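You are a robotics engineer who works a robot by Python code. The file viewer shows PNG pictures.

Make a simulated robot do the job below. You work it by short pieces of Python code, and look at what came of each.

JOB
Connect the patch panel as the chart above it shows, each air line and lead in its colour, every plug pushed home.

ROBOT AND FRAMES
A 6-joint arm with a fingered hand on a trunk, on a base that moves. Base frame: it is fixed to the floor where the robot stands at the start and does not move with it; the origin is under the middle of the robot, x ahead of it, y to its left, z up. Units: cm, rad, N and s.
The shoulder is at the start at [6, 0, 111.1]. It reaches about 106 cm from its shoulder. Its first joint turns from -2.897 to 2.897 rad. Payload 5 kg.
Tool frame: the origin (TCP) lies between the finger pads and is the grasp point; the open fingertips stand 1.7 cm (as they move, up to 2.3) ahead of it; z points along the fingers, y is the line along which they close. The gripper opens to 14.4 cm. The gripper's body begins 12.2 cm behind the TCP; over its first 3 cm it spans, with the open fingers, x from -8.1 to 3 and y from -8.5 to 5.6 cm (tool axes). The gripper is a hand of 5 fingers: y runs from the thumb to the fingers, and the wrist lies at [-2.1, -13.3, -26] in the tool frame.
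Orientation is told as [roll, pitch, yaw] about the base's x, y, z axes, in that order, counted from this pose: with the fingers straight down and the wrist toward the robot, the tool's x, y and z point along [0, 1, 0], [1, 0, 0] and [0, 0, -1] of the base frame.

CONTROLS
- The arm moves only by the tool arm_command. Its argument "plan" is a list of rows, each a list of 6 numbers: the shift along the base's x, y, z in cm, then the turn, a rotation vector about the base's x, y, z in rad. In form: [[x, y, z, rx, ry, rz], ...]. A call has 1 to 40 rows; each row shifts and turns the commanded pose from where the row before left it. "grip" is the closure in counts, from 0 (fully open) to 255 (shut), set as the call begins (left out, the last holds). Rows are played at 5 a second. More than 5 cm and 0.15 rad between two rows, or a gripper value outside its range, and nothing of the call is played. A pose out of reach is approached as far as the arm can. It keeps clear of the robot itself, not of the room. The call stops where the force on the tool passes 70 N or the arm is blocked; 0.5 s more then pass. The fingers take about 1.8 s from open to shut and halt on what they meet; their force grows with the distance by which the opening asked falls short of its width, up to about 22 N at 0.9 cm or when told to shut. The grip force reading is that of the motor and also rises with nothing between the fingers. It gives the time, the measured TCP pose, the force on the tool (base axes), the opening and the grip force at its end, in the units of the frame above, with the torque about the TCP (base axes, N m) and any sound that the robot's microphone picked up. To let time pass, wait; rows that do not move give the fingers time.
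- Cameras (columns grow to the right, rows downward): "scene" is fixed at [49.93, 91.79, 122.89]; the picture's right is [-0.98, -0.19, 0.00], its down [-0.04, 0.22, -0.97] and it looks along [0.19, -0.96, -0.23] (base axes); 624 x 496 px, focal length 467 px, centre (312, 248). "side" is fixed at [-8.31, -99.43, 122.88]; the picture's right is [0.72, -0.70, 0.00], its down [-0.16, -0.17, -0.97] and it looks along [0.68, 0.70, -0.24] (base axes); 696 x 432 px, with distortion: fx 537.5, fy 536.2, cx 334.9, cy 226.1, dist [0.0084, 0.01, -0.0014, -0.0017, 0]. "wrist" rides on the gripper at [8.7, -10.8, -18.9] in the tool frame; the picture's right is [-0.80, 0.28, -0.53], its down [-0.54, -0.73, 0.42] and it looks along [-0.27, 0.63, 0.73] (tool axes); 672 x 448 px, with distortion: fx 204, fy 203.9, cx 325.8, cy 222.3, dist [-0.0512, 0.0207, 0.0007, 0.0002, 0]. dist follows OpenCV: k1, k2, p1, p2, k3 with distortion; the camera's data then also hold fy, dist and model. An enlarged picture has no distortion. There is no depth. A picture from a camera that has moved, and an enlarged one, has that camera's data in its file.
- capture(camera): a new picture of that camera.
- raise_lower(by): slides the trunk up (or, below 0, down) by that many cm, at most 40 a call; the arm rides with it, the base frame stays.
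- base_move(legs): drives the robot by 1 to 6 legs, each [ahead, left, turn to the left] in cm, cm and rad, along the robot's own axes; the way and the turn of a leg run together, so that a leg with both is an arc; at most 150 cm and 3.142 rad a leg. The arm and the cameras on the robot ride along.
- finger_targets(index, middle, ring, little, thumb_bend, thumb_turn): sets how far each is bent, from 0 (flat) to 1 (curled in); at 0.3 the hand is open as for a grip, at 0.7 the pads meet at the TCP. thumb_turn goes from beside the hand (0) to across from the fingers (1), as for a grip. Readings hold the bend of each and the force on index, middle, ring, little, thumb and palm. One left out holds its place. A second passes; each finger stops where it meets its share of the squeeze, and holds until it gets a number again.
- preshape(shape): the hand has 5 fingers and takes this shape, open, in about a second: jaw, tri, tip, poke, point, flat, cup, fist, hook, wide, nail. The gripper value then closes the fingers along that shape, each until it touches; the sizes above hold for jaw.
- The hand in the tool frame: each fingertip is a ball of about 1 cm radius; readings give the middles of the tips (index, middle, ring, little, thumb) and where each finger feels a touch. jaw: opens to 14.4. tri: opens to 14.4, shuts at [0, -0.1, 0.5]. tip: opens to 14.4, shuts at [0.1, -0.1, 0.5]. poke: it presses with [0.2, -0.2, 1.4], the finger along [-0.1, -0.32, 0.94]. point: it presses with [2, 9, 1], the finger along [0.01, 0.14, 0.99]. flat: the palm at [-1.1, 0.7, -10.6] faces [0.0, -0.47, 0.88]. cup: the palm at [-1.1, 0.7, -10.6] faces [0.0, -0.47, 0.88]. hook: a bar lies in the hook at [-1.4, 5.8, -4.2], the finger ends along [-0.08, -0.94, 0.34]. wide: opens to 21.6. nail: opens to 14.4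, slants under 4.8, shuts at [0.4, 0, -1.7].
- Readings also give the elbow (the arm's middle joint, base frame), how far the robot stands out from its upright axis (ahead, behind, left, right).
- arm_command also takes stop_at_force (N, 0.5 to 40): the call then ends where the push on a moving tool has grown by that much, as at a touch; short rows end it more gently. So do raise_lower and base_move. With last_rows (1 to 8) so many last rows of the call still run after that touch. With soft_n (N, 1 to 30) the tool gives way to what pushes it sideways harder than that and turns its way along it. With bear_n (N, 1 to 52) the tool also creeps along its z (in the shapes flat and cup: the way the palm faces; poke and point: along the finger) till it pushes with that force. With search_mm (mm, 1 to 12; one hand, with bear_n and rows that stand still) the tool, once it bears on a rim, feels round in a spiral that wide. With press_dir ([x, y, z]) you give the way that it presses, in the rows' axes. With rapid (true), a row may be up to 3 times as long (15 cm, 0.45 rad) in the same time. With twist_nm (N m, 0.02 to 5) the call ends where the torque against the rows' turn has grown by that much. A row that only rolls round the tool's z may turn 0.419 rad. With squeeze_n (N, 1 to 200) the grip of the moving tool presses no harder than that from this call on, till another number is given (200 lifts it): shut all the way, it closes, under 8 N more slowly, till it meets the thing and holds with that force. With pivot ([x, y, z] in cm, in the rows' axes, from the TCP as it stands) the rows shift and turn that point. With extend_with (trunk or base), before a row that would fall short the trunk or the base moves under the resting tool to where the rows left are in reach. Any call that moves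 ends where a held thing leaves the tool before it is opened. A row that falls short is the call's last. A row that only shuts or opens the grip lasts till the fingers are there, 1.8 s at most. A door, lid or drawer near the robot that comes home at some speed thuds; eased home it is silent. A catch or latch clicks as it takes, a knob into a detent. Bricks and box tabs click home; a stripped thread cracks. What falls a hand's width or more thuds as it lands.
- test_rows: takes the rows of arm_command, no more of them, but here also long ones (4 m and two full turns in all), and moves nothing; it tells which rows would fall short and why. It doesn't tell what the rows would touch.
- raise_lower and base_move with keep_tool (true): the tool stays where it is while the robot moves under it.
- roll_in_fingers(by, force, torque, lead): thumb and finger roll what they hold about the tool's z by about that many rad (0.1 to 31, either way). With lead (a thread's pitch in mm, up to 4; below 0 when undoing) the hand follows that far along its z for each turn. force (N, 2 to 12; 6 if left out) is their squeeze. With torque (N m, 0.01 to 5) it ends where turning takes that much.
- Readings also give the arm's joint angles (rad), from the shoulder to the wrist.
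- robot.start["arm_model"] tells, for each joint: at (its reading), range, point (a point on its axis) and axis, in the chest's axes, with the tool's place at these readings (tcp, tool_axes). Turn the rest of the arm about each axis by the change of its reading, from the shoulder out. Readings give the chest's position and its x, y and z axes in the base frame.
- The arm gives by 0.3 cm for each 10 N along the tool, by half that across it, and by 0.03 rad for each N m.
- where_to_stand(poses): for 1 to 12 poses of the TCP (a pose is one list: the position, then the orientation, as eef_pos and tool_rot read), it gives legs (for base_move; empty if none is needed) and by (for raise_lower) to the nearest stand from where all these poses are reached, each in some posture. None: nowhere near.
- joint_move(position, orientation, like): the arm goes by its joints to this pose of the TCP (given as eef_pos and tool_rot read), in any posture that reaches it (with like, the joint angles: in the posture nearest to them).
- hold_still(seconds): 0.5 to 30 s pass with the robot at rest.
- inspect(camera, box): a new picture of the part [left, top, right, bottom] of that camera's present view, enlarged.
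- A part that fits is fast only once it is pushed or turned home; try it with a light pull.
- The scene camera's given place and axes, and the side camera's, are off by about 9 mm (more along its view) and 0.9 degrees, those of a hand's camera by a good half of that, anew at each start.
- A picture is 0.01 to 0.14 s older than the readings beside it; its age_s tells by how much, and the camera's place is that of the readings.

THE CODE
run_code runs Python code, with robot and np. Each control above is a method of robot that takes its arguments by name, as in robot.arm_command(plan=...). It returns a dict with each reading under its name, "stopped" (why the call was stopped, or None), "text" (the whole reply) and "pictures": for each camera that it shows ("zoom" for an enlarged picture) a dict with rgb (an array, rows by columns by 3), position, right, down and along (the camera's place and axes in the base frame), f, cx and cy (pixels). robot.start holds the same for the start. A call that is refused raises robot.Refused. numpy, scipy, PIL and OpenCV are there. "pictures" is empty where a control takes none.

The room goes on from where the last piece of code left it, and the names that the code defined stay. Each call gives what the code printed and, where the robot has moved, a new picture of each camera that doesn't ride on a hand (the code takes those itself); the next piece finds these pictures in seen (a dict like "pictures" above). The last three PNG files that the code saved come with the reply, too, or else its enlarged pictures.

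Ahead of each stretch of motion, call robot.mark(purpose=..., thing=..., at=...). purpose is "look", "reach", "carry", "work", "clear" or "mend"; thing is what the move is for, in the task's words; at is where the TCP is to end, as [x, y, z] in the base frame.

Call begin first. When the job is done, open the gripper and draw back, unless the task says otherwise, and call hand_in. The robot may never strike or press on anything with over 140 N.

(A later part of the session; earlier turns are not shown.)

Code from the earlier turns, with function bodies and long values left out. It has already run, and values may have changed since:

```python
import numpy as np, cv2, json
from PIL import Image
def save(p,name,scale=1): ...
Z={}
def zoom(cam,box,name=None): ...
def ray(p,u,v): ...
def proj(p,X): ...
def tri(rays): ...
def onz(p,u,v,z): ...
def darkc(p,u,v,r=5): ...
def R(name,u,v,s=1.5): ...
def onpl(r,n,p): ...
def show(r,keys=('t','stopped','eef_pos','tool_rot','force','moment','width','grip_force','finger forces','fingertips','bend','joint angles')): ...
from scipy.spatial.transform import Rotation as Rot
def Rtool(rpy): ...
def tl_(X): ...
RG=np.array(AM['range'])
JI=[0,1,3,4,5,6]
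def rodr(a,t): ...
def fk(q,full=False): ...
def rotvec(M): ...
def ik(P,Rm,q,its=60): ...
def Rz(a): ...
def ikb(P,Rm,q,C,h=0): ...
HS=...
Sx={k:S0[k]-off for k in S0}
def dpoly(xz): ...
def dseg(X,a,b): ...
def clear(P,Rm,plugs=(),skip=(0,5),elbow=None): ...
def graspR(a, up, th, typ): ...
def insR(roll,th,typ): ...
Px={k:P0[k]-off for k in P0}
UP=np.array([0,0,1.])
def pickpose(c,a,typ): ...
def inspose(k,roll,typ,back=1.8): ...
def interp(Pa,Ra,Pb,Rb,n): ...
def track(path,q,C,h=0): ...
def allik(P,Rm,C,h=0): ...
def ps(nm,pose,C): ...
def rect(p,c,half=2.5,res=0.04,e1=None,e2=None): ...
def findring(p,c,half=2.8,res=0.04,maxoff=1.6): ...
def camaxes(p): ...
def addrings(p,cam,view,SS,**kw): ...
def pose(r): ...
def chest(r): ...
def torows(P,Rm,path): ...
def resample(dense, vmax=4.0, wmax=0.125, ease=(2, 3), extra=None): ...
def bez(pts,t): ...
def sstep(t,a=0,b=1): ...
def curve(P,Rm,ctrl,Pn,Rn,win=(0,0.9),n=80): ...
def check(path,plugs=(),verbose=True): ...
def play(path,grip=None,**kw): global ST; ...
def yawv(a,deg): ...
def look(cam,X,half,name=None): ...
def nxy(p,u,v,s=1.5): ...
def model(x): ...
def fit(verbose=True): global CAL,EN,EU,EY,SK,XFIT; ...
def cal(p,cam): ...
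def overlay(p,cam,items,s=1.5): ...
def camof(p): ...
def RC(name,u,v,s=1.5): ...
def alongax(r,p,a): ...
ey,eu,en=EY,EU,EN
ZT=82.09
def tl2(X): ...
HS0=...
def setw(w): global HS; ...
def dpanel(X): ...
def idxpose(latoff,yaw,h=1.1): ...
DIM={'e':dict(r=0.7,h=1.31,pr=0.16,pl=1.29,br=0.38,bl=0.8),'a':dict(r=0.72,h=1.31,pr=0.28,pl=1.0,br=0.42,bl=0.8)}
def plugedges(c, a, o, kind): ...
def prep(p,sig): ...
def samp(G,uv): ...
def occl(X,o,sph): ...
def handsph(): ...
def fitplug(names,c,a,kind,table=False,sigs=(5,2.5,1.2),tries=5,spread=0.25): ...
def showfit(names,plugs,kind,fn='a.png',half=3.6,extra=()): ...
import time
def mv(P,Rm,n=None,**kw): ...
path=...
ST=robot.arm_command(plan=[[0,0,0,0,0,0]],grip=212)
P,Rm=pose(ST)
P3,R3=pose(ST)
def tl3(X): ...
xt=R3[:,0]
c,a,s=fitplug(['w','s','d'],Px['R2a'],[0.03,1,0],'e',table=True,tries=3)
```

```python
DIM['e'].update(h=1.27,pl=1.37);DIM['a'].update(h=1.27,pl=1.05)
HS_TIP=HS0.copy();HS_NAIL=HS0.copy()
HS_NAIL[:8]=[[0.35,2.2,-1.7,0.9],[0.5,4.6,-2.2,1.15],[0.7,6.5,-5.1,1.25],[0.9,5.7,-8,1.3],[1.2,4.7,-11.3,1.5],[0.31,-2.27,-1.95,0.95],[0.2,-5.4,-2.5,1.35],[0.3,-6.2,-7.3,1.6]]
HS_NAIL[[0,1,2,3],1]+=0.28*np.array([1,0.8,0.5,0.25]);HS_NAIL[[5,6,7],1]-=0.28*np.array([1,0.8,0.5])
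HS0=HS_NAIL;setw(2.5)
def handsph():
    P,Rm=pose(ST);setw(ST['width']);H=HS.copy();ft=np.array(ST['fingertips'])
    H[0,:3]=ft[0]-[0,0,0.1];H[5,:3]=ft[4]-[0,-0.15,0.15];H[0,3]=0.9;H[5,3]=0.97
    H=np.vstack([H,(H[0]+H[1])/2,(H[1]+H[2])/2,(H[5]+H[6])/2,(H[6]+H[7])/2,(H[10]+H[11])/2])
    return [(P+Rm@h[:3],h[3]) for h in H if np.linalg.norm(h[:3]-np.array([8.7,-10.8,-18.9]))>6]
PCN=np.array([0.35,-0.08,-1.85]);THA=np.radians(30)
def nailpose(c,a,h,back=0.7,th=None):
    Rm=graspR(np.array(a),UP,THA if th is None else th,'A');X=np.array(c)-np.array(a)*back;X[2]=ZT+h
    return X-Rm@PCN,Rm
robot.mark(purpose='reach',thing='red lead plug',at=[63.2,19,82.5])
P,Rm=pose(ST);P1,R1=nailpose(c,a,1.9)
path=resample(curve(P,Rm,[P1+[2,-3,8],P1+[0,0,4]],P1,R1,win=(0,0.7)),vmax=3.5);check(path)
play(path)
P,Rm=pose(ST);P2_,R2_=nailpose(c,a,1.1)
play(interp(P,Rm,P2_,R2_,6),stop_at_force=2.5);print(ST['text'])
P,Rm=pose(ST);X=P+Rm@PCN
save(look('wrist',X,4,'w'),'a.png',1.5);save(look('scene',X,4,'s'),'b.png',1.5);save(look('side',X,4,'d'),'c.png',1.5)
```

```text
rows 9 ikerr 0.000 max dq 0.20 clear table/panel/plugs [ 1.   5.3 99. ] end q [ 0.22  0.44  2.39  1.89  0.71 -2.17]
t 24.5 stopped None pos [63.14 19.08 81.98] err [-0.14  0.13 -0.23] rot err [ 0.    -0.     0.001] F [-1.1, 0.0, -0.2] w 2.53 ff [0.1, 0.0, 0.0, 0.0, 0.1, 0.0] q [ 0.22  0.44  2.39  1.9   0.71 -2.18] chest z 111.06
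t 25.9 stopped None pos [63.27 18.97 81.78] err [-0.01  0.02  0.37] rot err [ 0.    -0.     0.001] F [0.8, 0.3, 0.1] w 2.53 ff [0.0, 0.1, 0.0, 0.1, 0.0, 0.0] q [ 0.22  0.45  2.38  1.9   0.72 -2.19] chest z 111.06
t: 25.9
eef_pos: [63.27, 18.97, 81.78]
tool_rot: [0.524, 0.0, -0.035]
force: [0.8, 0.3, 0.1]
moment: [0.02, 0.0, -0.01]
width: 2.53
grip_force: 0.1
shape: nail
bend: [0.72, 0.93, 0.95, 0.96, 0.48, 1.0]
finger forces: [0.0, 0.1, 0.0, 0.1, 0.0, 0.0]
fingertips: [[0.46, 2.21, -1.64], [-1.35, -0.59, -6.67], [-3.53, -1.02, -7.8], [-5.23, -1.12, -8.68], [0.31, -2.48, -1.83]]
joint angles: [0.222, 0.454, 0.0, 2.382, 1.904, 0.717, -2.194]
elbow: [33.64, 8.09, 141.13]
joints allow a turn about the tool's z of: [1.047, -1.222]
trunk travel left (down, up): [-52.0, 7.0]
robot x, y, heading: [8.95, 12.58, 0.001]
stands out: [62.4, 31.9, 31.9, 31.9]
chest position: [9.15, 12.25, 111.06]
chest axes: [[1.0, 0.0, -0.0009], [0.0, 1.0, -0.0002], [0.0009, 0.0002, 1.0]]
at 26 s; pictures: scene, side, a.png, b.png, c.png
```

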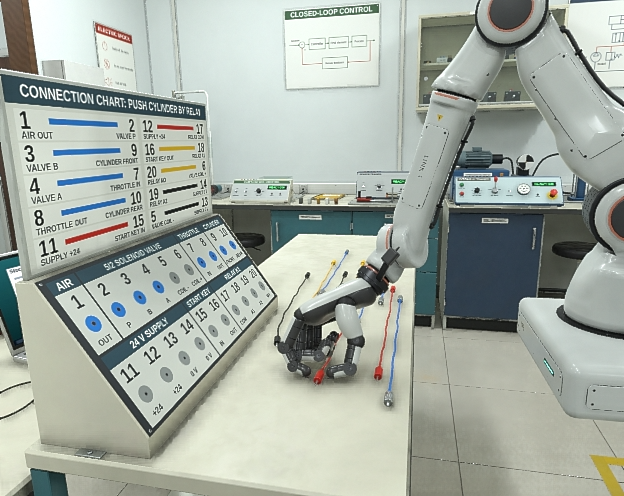

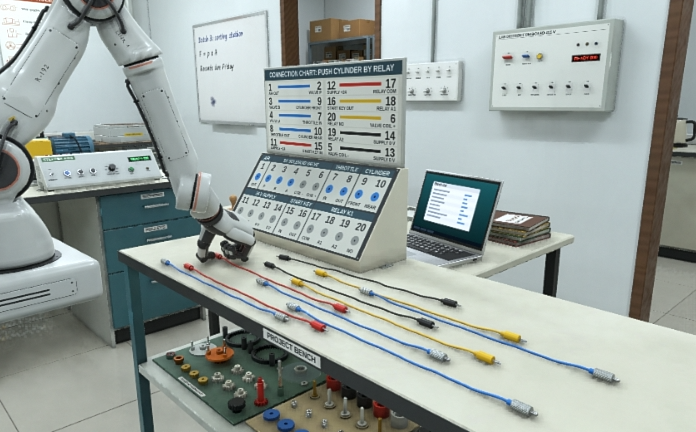

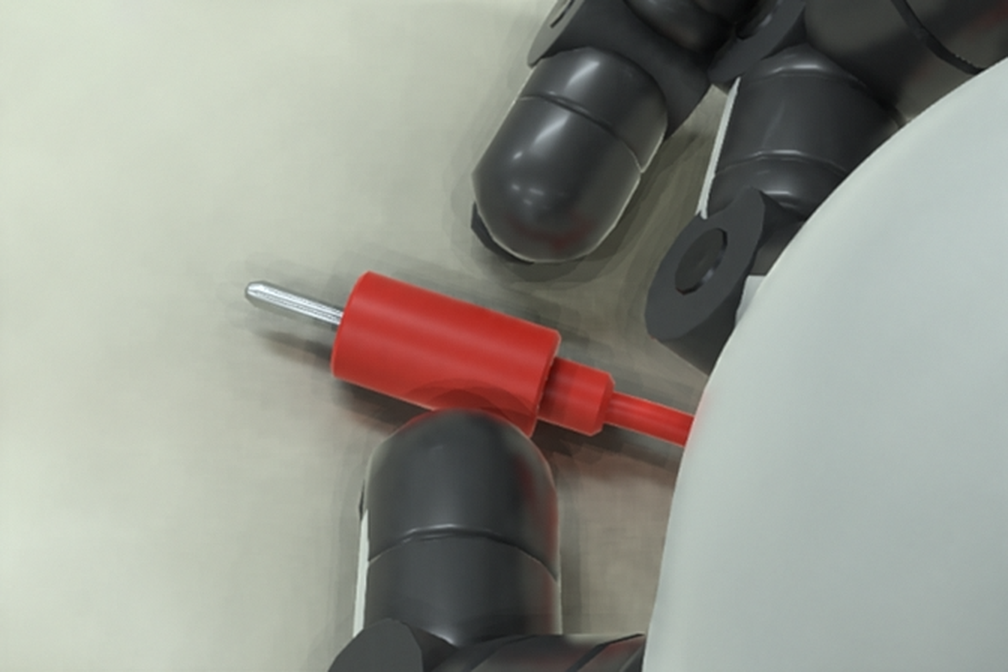

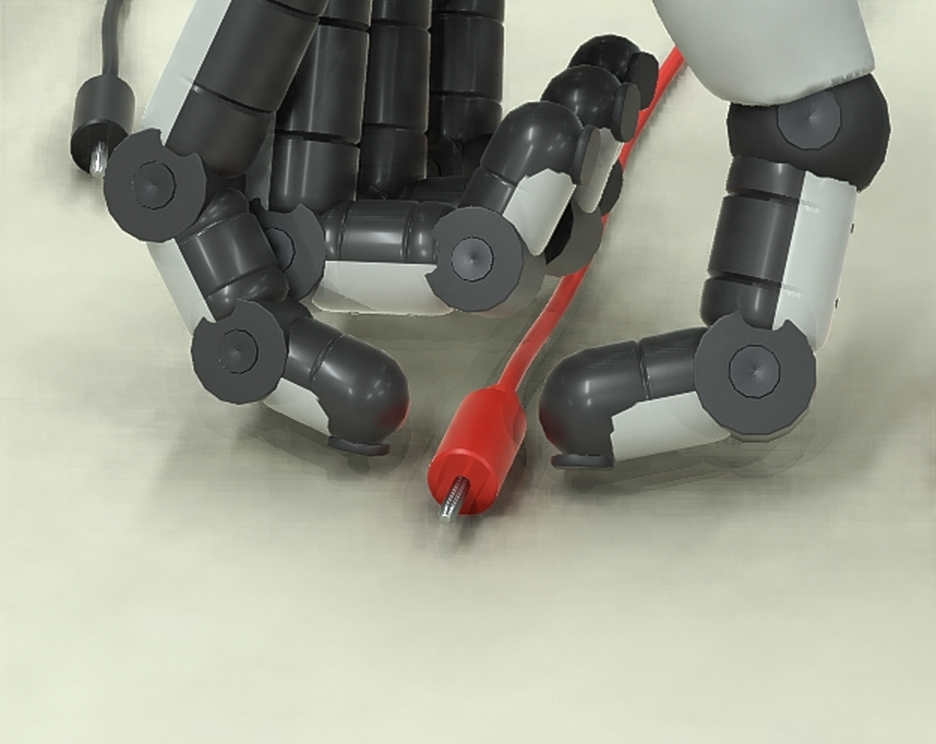

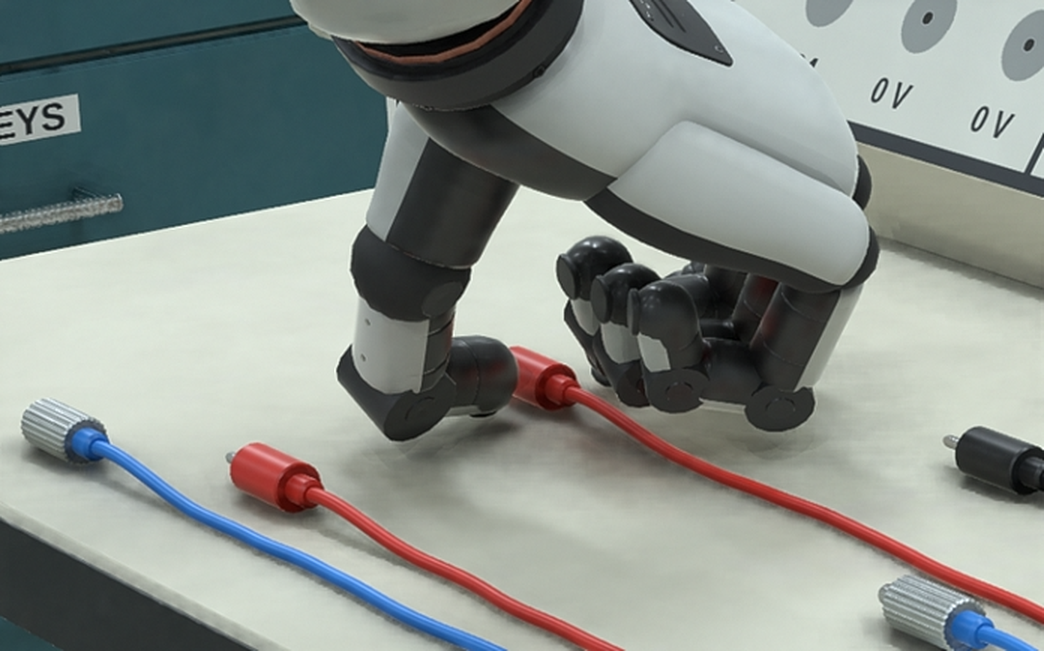

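```python
ST=robot.arm_command(plan=[[0,0,0,0,0,0]]*4,bear_n=3,press_dir=[0,0,-1]);print(ST['text'])
ST=robot.arm_command(plan=[[0,0,0,0,0,0]]*3,grip=255,squeeze_n=5,bear_n=3,press_dir=[0,0,-1]);print(ST['text'])
P,Rm=pose(ST);X=P+Rm@PCN
save(look('wrist',X,4,'w'),'a.png',1.5);save(look('scene',X,4,'s'),'b.png',1.5);save(look('side',X,4,'d'),'c.png',1.5)
```

```text
t: 27.1
eef_pos: [63.15, 19.02, 81.5]
tool_rot: [0.524, -0.001, -0.035]
force: [-0.6, 0.5, 5.7]
mean force: [-0.08, 0.17, 2.4]
moment: [-0.06, 0.03, 0.02]
width: 2.46
grip_force: 0.0
shape: nail
bend: [0.72, 0.93, 0.95, 0.96, 0.48, 1.0]
finger forces: [3.1, 0.1, 0.0, 0.1, 2.9, 0.0]
fingertips: [[0.43, 2.31, -1.58], [-1.35, -0.59, -6.67], [-3.53, -1.02, -7.8], [-5.23, -1.12, -8.68], [0.31, -2.48, -1.83]]
touch: [[-0.25, 1.55, -0.68], -, -, -, [-0.31, -2.52, -0.71]]
joint angles: [0.222, 0.461, 0.0, 2.381, 1.909, 0.723, -2.206]
elbow: [33.75, 8.11, 141.11]
joints allow a turn about the tool's z of: [1.047, -1.222]
trunk travel left (down, up): [-52.0, 7.0]
robot x, y, heading: [8.95, 12.58, 0.001]
stands out: [62.3, 31.9, 31.9, 31.9]
chest position: [9.12, 12.26, 111.07]
chest axes: [[1.0, 0.0, -0.0006], [0.0, 1.0, -0.0003], [0.0006, 0.0003, 1.0]]
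t: 28.2
eef_pos: [63.17, 18.97, 81.53]
tool_rot: [0.522, -0.001, -0.038]
force: [0.0, 0.5, 1.1]
mean force: [-0.71, 0.05, 3.01]
moment: [0.0, 0.01, -0.01]
width: 0.83
grip_force: 4.4
shape: nail
bend: [0.74, 0.93, 0.95, 0.96, 0.52, 1.0]
finger forces: [1.9, 0.1, 0.0, 0.0, 3.2, 0.1]
fingertips: [[0.5, 1.32, -1.46], [-1.36, -0.59, -6.77], [-3.53, -1.02, -7.8], [-5.17, -1.21, -8.75], [0.3, -1.71, -1.82]]
touch: [[0.28, 0.46, -1.27], -, -, -, [-0.04, -1.26, -1.24]]
joint angles: [0.222, 0.459, 0.0, 2.381, 1.908, 0.719, -2.199]
elbow: [33.75, 8.11, 141.11]
joints allow a turn about the tool's z of: [1.047, -1.222]
trunk travel left (down, up): [-52.0, 7.0]
robot x, y, heading: [8.94, 12.58, 0.001]
stands out: [61.6, 31.9, 31.9, 31.9]
chest position: [9.13, 12.25, 111.06]
chest axes: [[1.0, 0.0, -0.0007], [0.0, 1.0, -0.0002], [0.0007, 0.0002, 1.0]]
at 28 s; pictures: scene, side, a.png, b.png, c.png
```

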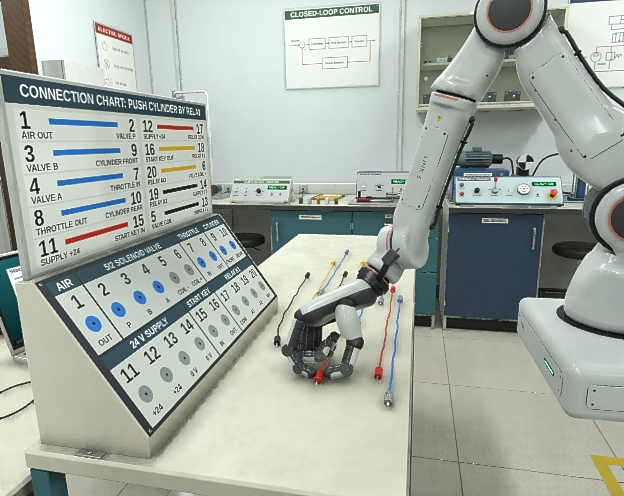

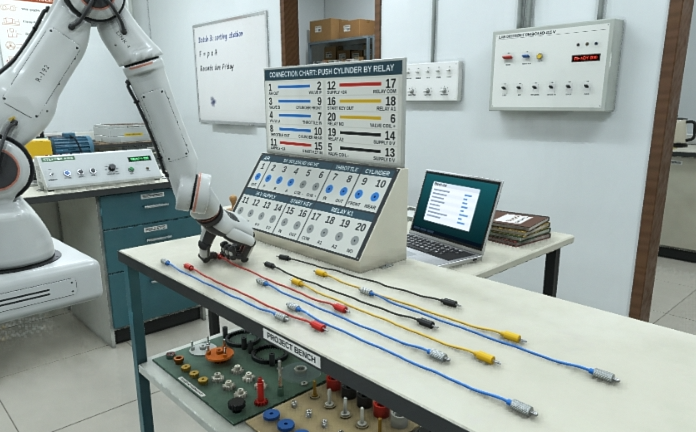

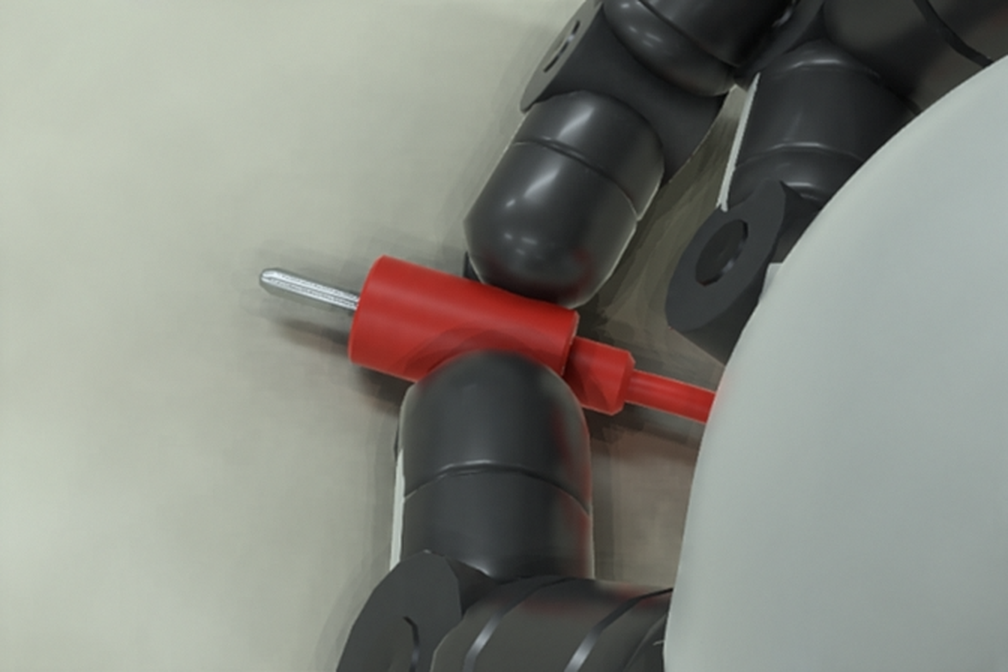

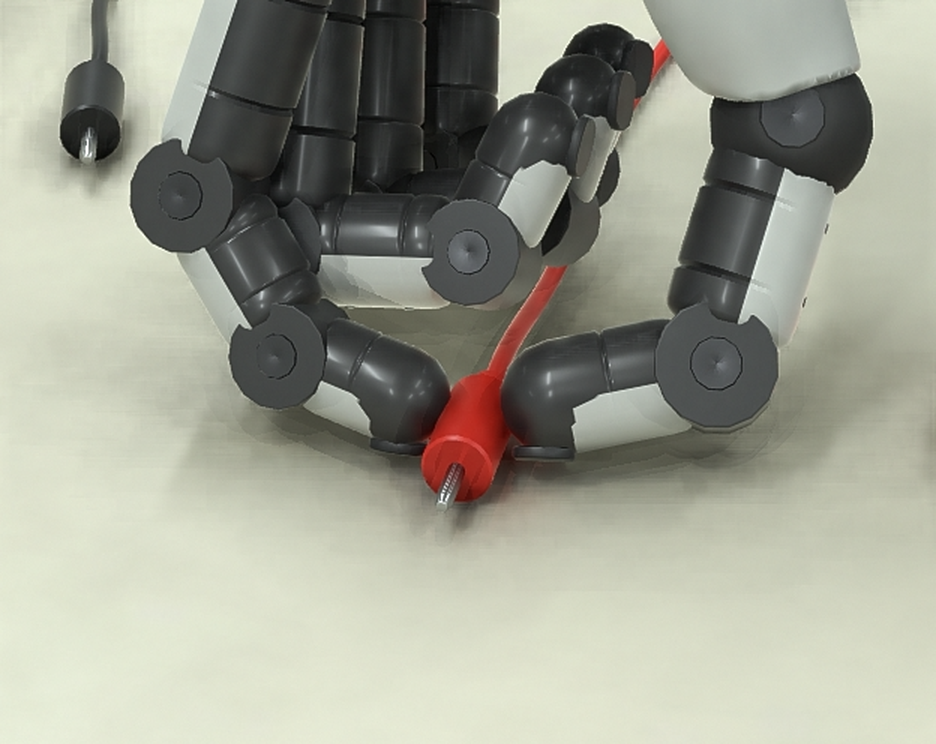

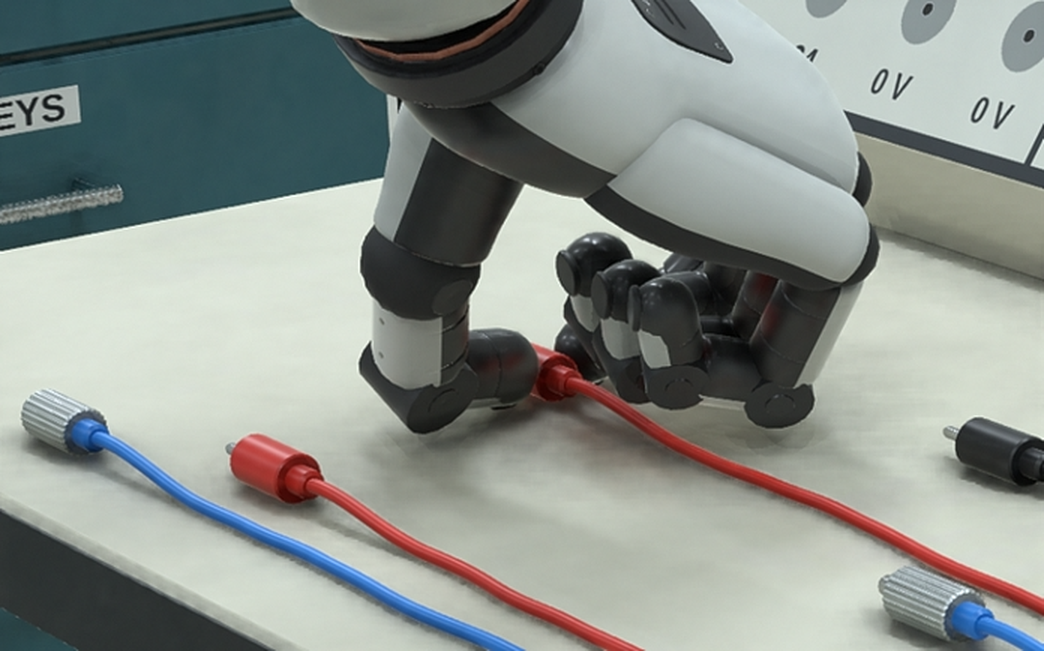

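```python
robot.mark(purpose='carry',thing='red lead plug',at=[63.2,19,84.5])
ST=robot.arm_command(plan=[[0,0,0.5,0,0,0]]+[[0,0,0.8,0,0,0]]*3);print(ST['text'])
P,Rm=pose(ST);X=P+Rm@PCN
look('wrist',X,4,'w');save(look('scene',X,4,'s'),'b.png',1.5);look('side',X,4,'d')
c1,a1,s=fitplug(['w','s','d'],X+a*0.7-[0,0,0.65],a,'e',tries=3);print(c1,a1,s,'tool',Rm.T@(c1-P),Rm.T@a1)
showfit(['w','s','d'],[(c1,a1)],'e')
```

```text
t: 29.6
eef_pos: [63.32, 18.81, 84.18]
tool_rot: [0.522, -0.001, -0.038]
force: [0.4, 0.7, -0.2]
moment: [-0.06, 0.0, -0.01]
width: 0.65
grip_force: 3.6
shape: nail
bend: [0.74, 0.97, 0.99, 1.0, 0.52, 1.0]
finger forces: [2.6, 0.0, 0.0, 0.0, 2.7, 0.0]
fingertips: [[0.36, 1.31, -1.48], [-1.28, -0.45, -7.54], [-3.45, -0.8, -8.72], [-5.15, -0.97, -9.4], [0.3, -1.71, -1.82]]
touch: [[0.28, 0.5, -1.27], -, -, -, [0.06, -0.84, -1.39]]
joint angles: [0.222, 0.375, 0.0, 2.396, 1.833, 0.682, -2.086]
elbow: [31.33, 8.61, 142.73]
joints allow a turn about the tool's z of: [0.524, -1.396]
trunk travel left (down, up): [-52.0, 7.0]
robot x, y, heading: [8.95, 12.58, 0.001]
stands out: [61.5, 31.9, 31.9, 31.9]
chest position: [9.14, 12.25, 111.06]
chest axes: [[1.0, 0.0, -0.0009], [0.0, 1.0, -0.0002], [0.0009, 0.0002, 1.0]]
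[63.05  19.115 85.388] [-0.005  0.999  0.033] 113.34910249896576 tool [ 0.858 -0.28  -0.901] [ 0.882 -0.043  0.469]
at 30 s; pictures: scene, side, b.png, a.png
```

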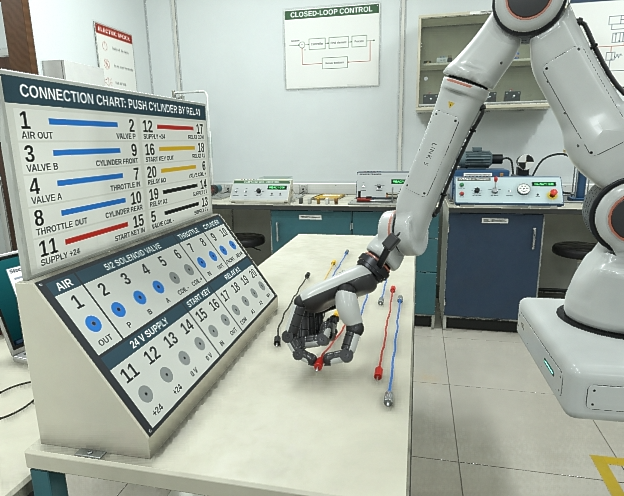

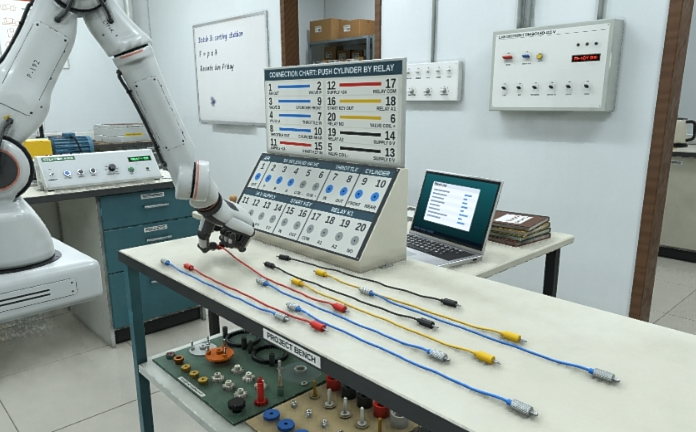

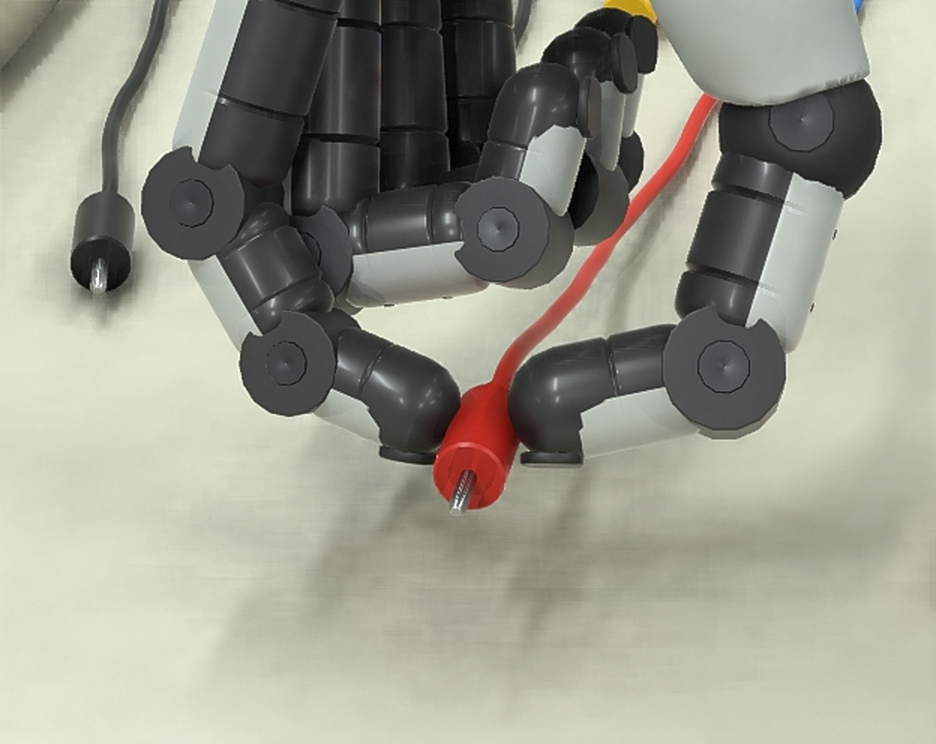

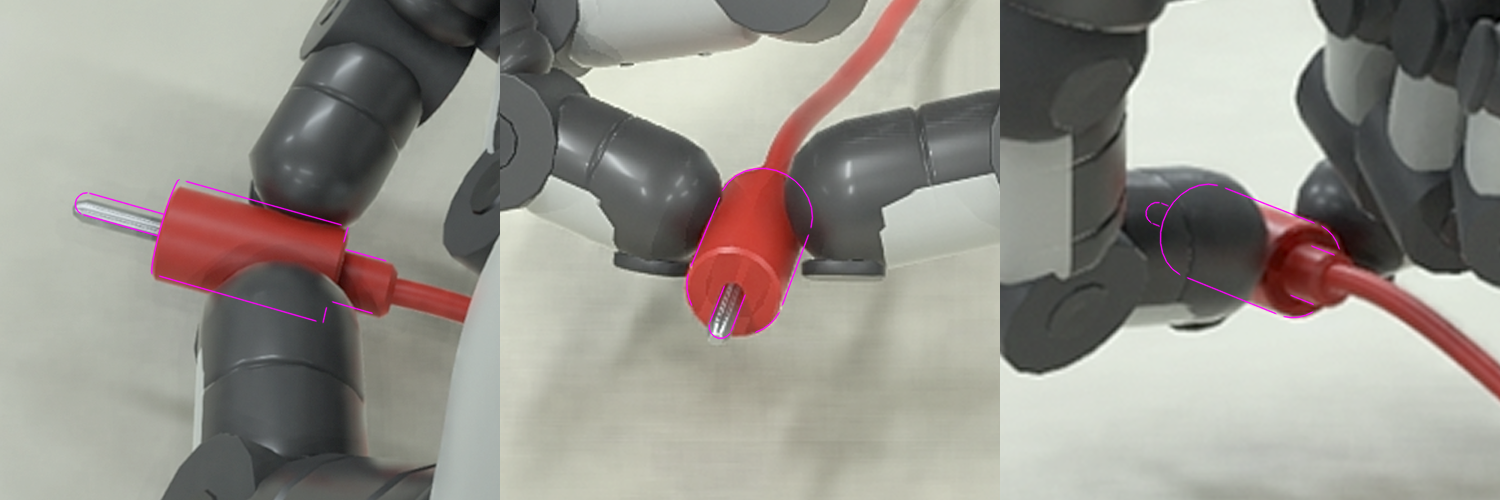

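```python
def brief(r): print({k:r.get(k) for k in ('t','stopped','eef_pos','force','mean force','width','grip_force','finger forces','touch')},'tips',r['fingertips'][0],r['fingertips'][4], [l for l in r['text'].split('\n') if 'sound' in l or 'heard' in l or 'click' in l])
Z['w_a']=Z['w']
ST=robot.arm_command(plan=[[0,0,0.3,0,0,0]]*4,grip=255,squeeze_n=12);brief(ST)
P,Rm=pose(ST);X=P+Rm@PCN
look('wrist',X,4,'w');save(look('scene',X,4,'s'),'b.png',1.5);look('side',X,4,'d')
c1,a1,s=fitplug(['w','s','d'],X+a*0.7-[0,0,0.65],a,'e',tries=3);print(c1,a1,s,'tool',Rm.T@(c1-P),Rm.T@a1)
showfit(['w','s','d'],[(c1,a1)],'e')
```

```text
{'t': 30.9, 'stopped': None, 'eef_pos': [63.32, 18.92, 85.57], 'force': [-0.1, 0.0, -0.3], 'mean force': None, 'width': 0.56, 'grip_force': 5.5, 'finger forces': [4.9, 0.1, 0.0, 0.0, 4.9, 0.1], 'touch': [[0.32, 0.5, -1.35], None, None, None, [0.2, -0.79, -1.37]]} tips [0.46, 1.2, -1.54] [0.3, -1.71, -1.82] []
[63.213 19.072 86.764] [-0.017  1.     0.005] 133.45303001684863 tool [ 0.724 -0.109 -0.961] [ 0.868 -0.055  0.493]
at 31 s; pictures: scene, side, b.png, a.png
```

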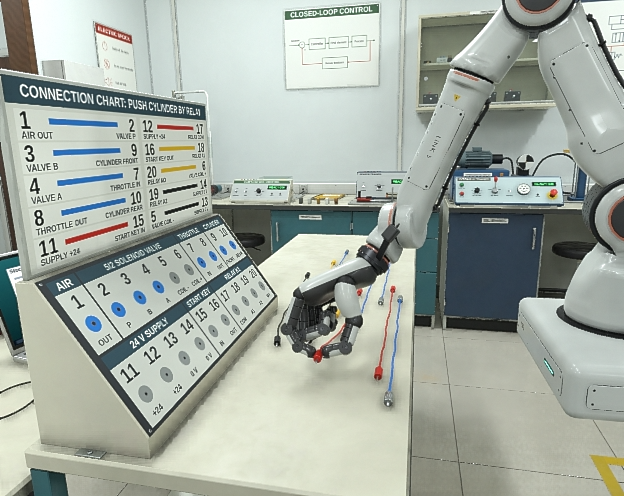

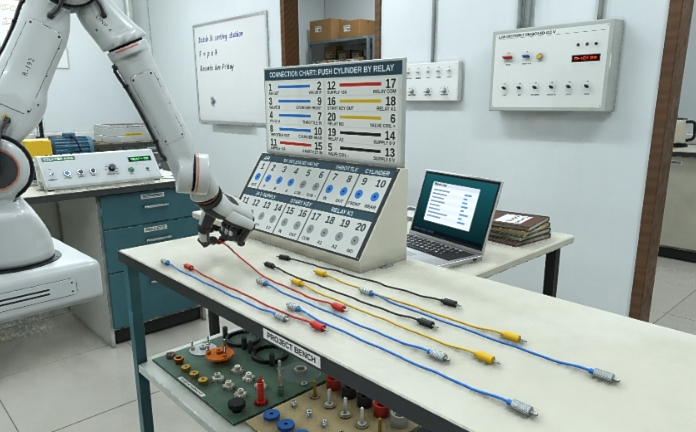

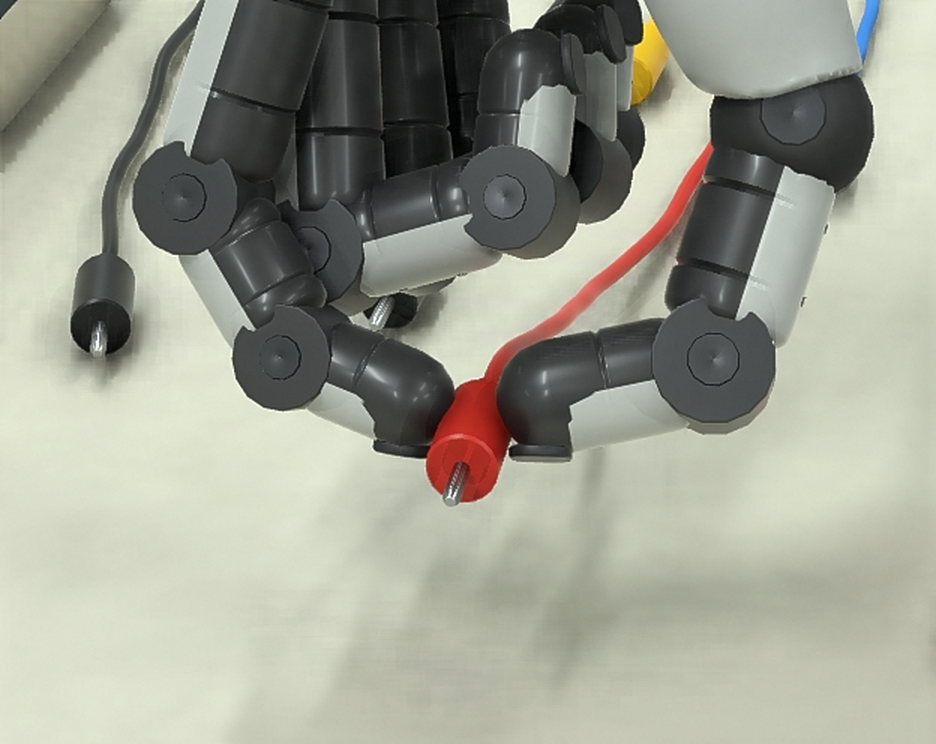

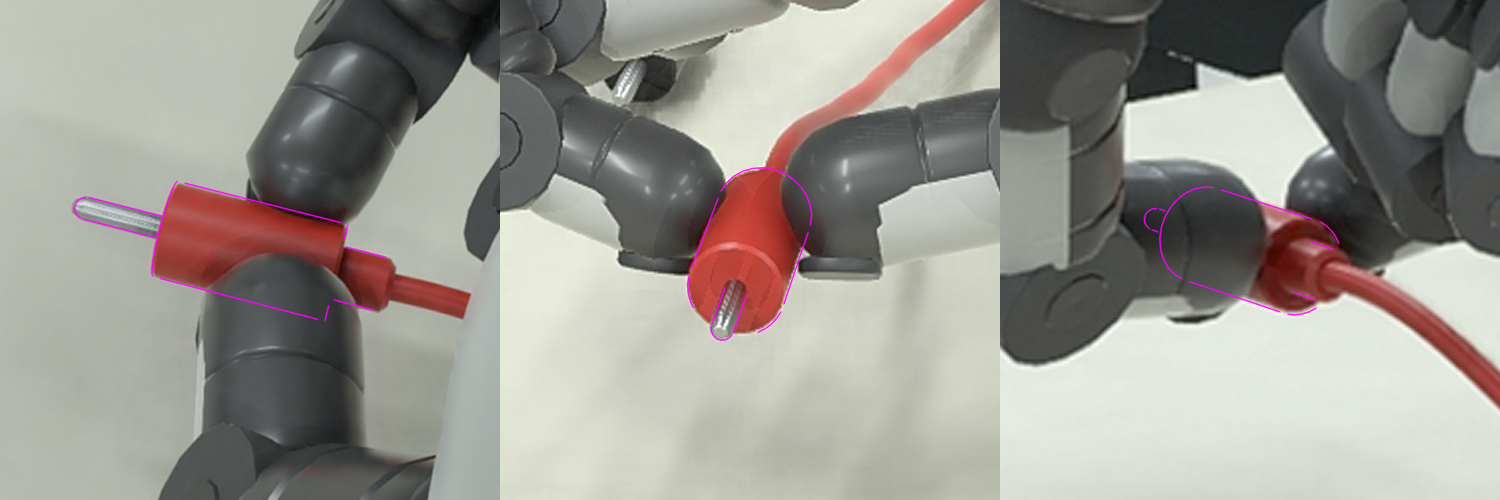

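```python
GR=dict(c=Rm.T@(c1-P),a=Rm.T@a1,kind='e')
def insfrom(GR,k,roll,gap,typ='A'):
    # tool pose that puts the held plug's tip 'gap' cm in front of socket k
    at=GR['a']/np.linalg.norm(GR['a']);upt=np.array([0,0,-1.]);upt-=at*(upt@at);upt/=np.linalg.norm(upt)
    d=-EN;upw=EU*np.cos(np.radians(roll))+EY*np.sin(np.radians(roll))
    Rm=np.stack([d,upw,np.cross(d,upw)],1)@np.stack([at,upt,np.cross(at,upt)],1).T
    D=DIM[GR['kind']];return SK[k]+EN*(gap+D['h']+D['pl'])-Rm@GR['c'],Rm
setw(1.2)
for k in (15,5):
  for roll in (-105,-90,-75,0,20,45,60,68,75,82,90,100):
    Pi,Ri=insfrom(GR,k,roll,-1.37);X=Pi+HS[:,:3]@Ri.T;dp=dpanel(X)-HS[:,3];dt=X[:,2]-ZT-HS[:,3]
    nb={j:round(float((dseg(X,Sx[j],Sx[j]+en*4.0)-0.7-HS[:,3]).min()),1) for j in Sx if j!=k};nb={j:v for j,v in nb.items() if v<1.2}
    print(k,roll,'panel %.1f(%d) cam %.1f table %.1f(%d)'%(dp.min(),dp.argmin(),dp[27],dt.min(),dt.argmin()),nb)
```

```text
15 -105 panel 0.2(27) cam 0.2 table 2.0(2) {17: 0.9}
15 -90 panel 0.2(27) cam 0.2 table 2.5(2) {9: -2.2, 17: 0.5}
15 -75 panel 0.2(27) cam 0.2 table 3.4(2) {8: 0.0}
15 0 panel -0.0(27) cam -0.0 table 7.4(0) {4: 0.9, 5: 0.6, 14: -0.6, 16: -0.2}
15 20 panel 0.2(27) cam 0.2 table 6.3(6) {5: 1.0, 14: -1.2, 16: 1.1}
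15 45 panel 0.1(27) cam 0.1 table 4.7(6) {1: 0.8, 13: 0.8, 14: 0.1}
15 60 panel 0.1(27) cam 0.1 table 3.8(6) {11: -1.2, 13: -0.1, 14: 0.8}
15 68 panel 0.1(27) cam 0.1 table 3.5(6) {11: -0.9, 13: 0.3}
15 75 panel 0.2(27) cam 0.2 table 1.7(27) {13: 0.9}
15 82 panel 0.9(6) cam 1.4 table -0.7(27) {13: 0.9}
15 90 panel 0.9(6) cam 3.2 table -3.2(27) {13: 0.5}
15 100 panel 0.9(6) cam 5.2 table -6.2(27) {13: 0.9}
5 -105 panel 0.2(27) cam 0.2 table 11.9(2) {7: 0.9}
5 -90 panel -0.7(27) cam -0.7 table 12.4(2) {7: 0.5}
5 -75 panel -3.7(27) cam -3.7 table 13.3(2) {}
5 0 panel -1.6(28) cam -0.6 table 17.3(0) {4: -0.6, 6: -0.2}
5 20 panel -3.5(27) cam -3.5 table 16.2(6) {4: -1.2, 6: 1.1}
5 45 panel 0.1(27) cam 0.1 table 14.5(6) {3: 0.8, 4: 0.1}
5 60 panel 0.1(27) cam 0.1 table 13.7(6) {1: -1.2, 3: -0.1, 4: 0.8}
5 68 panel 0.1(27) cam 0.1 table 13.3(6) {1: -0.9, 3: 0.3}
5 75 panel 0.1(27) cam 0.1 table 11.6(27) {3: 0.9}
5 82 panel 0.1(27) cam 0.1 table 9.2(27) {3: 0.9, 11: 0.8}
5 90 panel 0.1(27) cam 0.1 table 6.7(27) {3: 0.5, 11: -2.2}
5 100 panel 0.1(27) cam 0.1 table 3.7(27) {3: 0.9, 11: 0.1, 12: -0.4}
at 31 s; pictures: none, as the robot has not moved
```

```python
P,Rm=pose(ST);Xc=P+Rm@np.array([8.7,-10.8,-18.9])
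ax=[('line',[Xc,Xc+Rm@GR['a']*2],(255,0,0)),('ball',Xc,0.15),('ball',P+Rm@HS[27,:3],HS[27,3])]
Image.fromarray(overlay(look('scene',Xc,4,'cs'),'scene',ax)).save('a.png');Image.fromarray(overlay(look('side',Xc,4,'cd'),'side',ax)).save('b.png')
```

```text
at 31 s; pictures: a.png, b.png
```

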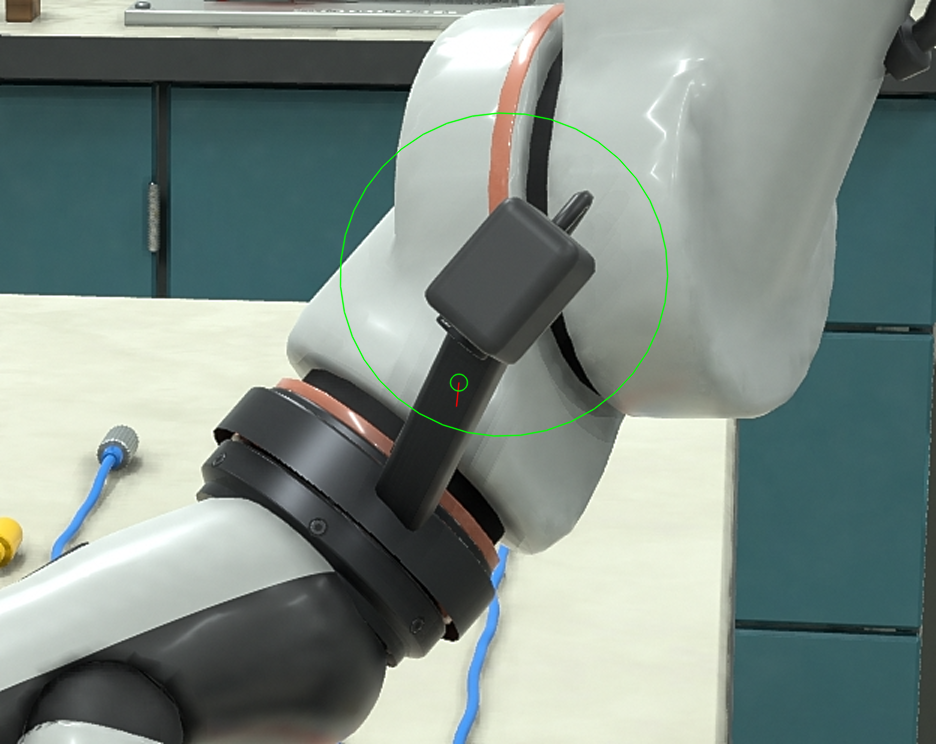

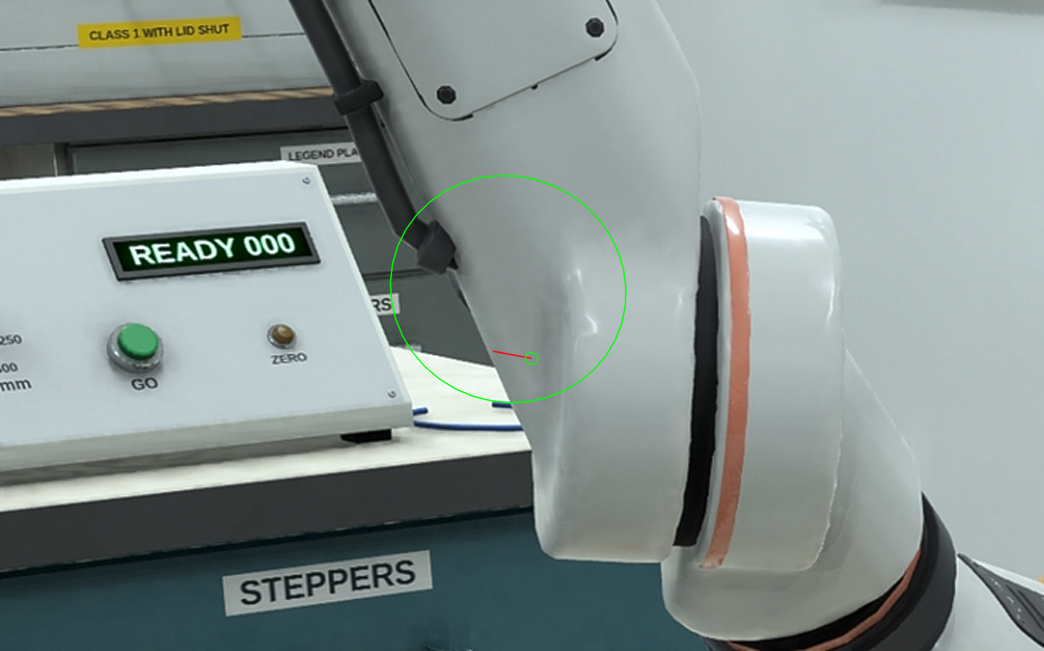

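```python
HS_NAIL[27]=[9.3,-11.6,-20.8,2.25];HS_NAIL[26,3]=6.8;HS_NAIL[25,3]=5.3;HS_NAIL[28]=[5,-9.3,-19.5,1.2];HS0=HS_NAIL;setw(1.2)
def mkdense(P,Rm,Pn,Rn,ctrl,dev,win,n=40,pivot=None,longway=False):
    pivot=PCN if pivot is None else pivot
    rv=rotvec(Rn@Rm.T)
    if longway: rv=rv*(1-2*np.pi/np.linalg.norm(rv))
    out=[];A_=P+Rm@pivot;B_=Pn+Rn@pivot
    for t in np.linspace(0,1,n):
        u=np.clip((t-win[0])/(win[1]-win[0]),0,1);u=0.5*u+0.5*sstep(u)
        Rr=Rot.from_rotvec(np.array(dev)*np.sin(np.pi*u)).as_matrix()@Rot.from_rotvec(rv*u).as_matrix()@Rm
        out.append((bez([A_]+list(ctrl)+[B_],t)-Rr@pivot,Rr))
    return out
def evalpath(dense,q,C,h,plugs=(),need=1.5):
    qs=[np.array(q,float)];cost=0;mc=[]
    for P,Rm in dense[1:]:
        qn,e=ik(Rz(-h)@(P-C),Rz(-h)@Rm,qs[-1],12)
        if e>2e-3: return 1e3+100*e+len(dense)-len(qs),None
        qs.append(qn);mc.append(clear(P,Rm,plugs,skip=(0,5,1,6),elbow=C+Rz(h)@fk(qn,True)[2][2]))
    qs=np.array(qs);mc=np.array(mc).min(1);dq=np.abs(np.diff(qs,axis=0)).max(1)
    dr=np.array([np.linalg.norm(rotvec(b[1]@a[1].T)) for a,b in zip(dense[:-1],dense[1:])])
    marg=np.minimum(qs-RG[:,0],RG[:,1]-qs)[:,JI].min(1)
    n=len(mc);ii=np.arange(n);req=np.minimum(need,np.minimum(mc[0]+0.15*ii,mc[-1]+0.15*(n-1-ii)))
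    cost=np.maximum(dq/0.28,dr/0.125).sum()+0.5*(dr/0.125).sum()+3*np.clip(req-mc,0,None).sum()+50*np.clip(0.1-marg,0,None).sum()+20*np.clip(0.3-np.abs(qs[:,5]),0,None).sum()+200*np.clip(dq-0.45,0,None).sum()
    return cost,qs
def planpath(Pn,Rn,ctrl,win=(0.08,0.92),plugs=(),start=None,q=None,ntry=40,vmax=3.8,ease=(2,3),need=2.0,pivot=None):
    P,Rm=pose(ST) if start is None else start;q=ST['joint angles'] if q is None else q;C,h=chest(ST);rng=np.random.default_rng(1)
    f=lambda dev,lw:evalpath(mkdense(P,Rm,Pn,Rn,ctrl,dev,win,30,pivot,lw),q,C,h,plugs,need)[0]
    best=(f(np.zeros(3),False),np.zeros(3),False);big=np.linalg.norm(rotvec(Rn@Rm.T))>2.2
    for i in range(ntry):
        if i<ntry//2: dev=rng.normal(0,0.35,3);lw=big and i%2==1
        else: dev=best[1]+rng.normal(0,0.12,3);lw=best[2]
        c_=f(dev,lw)
        if c_<best[0]: best=(c_,dev,lw)
    dense=mkdense(P,Rm,Pn,Rn,ctrl,best[1],win,90,pivot,best[2]);qs,e=track(dense[1:],q,C,h)
    dq=np.abs(np.diff(np.vstack([q,qs]),axis=0)).max(1)
    print('plan cost %.1f'%best[0],'dev',best[1].round(2),best[2],'min|q6| %.2f'%np.abs(qs[:,5]).min())
    return resample(dense,vmax=vmax,ease=ease,extra=dq/0.28)
t0=time.time()
Pi,Ri=insfrom(GR,15,75,0.9);P,Rm=pose(ST)
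path=planpath(Pi,Ri,[P+Rm@PCN+[0,0,9],Pi+Ri@PCN+EN*9+[0,0,2]]);print(time.time()-t0)
e,dq,cl,qs=check(path);print(qs[::2][:,JI].round(2));print(robot.test_rows(plan=torows(P,Rm,path))['text'])
```

```text
plan cost 28.9 dev [0.17 0.52 0.16] False min|q6| 0.38
3.960602045059204
rows 24 ikerr 0.000 max dq 0.27 clear table/panel/plugs [ 3.5  3.  99. ] end q [-0.51  1.04  1.54 -2.33  2.04  1.54]
[[ 0.22  0.29  2.4   1.74  0.65 -1.95]
 [ 0.16  0.2   2.35  1.43  0.47 -1.47]
 [ 0.11  0.17  2.28  0.97  0.39 -0.92]
 [ 0.05  0.16  2.2   0.45  0.4  -0.37]
 [-0.04  0.18  2.12 -0.1   0.46  0.14]
 [-0.15  0.2   2.08 -0.65  0.55  0.64]
 [-0.27  0.23  2.08 -1.19  0.68  1.13]
 [-0.38  0.31  2.08 -1.6   0.92  1.46]
 [-0.46  0.45  2.04 -1.86  1.22  1.62]
 [-0.51  0.63  1.94 -2.05  1.55  1.66]
 [-0.53  0.84  1.76 -2.22  1.88  1.62]
 [-0.52  1.01  1.58 -2.33  2.05  1.55]]
every row is in reach
fingertips at the last pose, as now bent (base frame): [[80.8, 16.4, 92.2], [77.0, 21.7, 94.7], [74.6, 21.7, 95.6], [73.0, 21.6, 96.5], [79.1, 17.4, 90.1]]
at 31 s; pictures: scene, side
```

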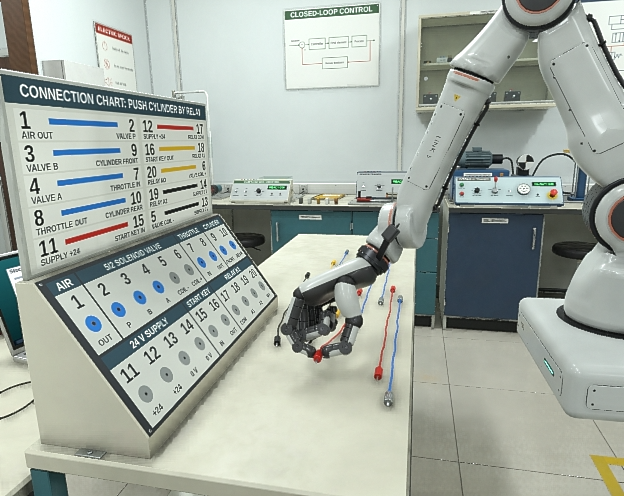

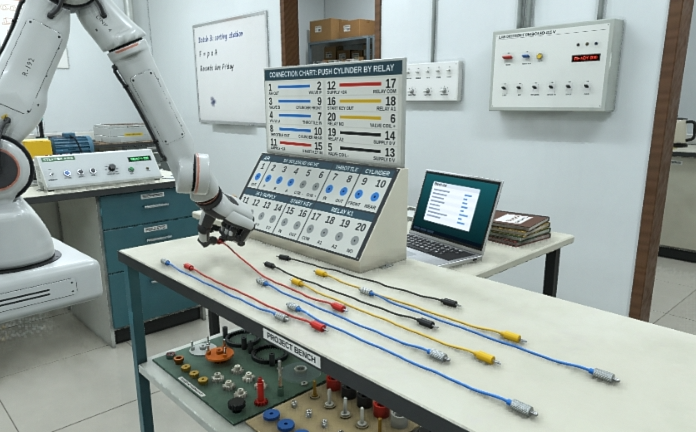

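```python
robot.mark(purpose='carry',thing='red lead plug to socket 15',at=[float(x) for x in Pi])
play(path);brief(ST)
P,Rm=pose(ST);X=SK[15]+EN*2
save(look('wrist',X,4,'w'),'a.png',1.5);save(look('scene',X,4,'s'),'b.png',1.5);save(look('side',X,4,'d'),'c.png',1.5)
Z['wf']=robot.capture(camera='wrist')['pictures']['wrist']
```

```text
t 36.3 stopped None pos [80.18 15.4  90.82] err [-0.03  0.23  0.02] rot err [-0.003  0.005  0.001] F [-0.6, 0.3, -1.3] w 0.56 ff [4.8, 0.0, 0.0, 0.0, 4.7, 0.0] q [-0.51  1.04  1.54 -2.33  2.05  1.54] chest z 111.13
{'t': 36.3, 'stopped': None, 'eef_pos': [80.18, 15.4, 90.82], 'force': [-0.6, 0.3, -1.3], 'mean force': None, 'width': 0.56, 'grip_force': 4.9, 'finger forces': [4.8, 0.0, 0.0, 0.0, 4.7, 0.0], 'touch': [[0.43, 0.55, -1.35], None, None, None, [0.34, -0.78, -1.37]]} tips [0.46, 1.2, -1.54] [0.36, -1.52, -1.75] []
at 37 s; pictures: scene, side, a.png, b.png, c.png
```

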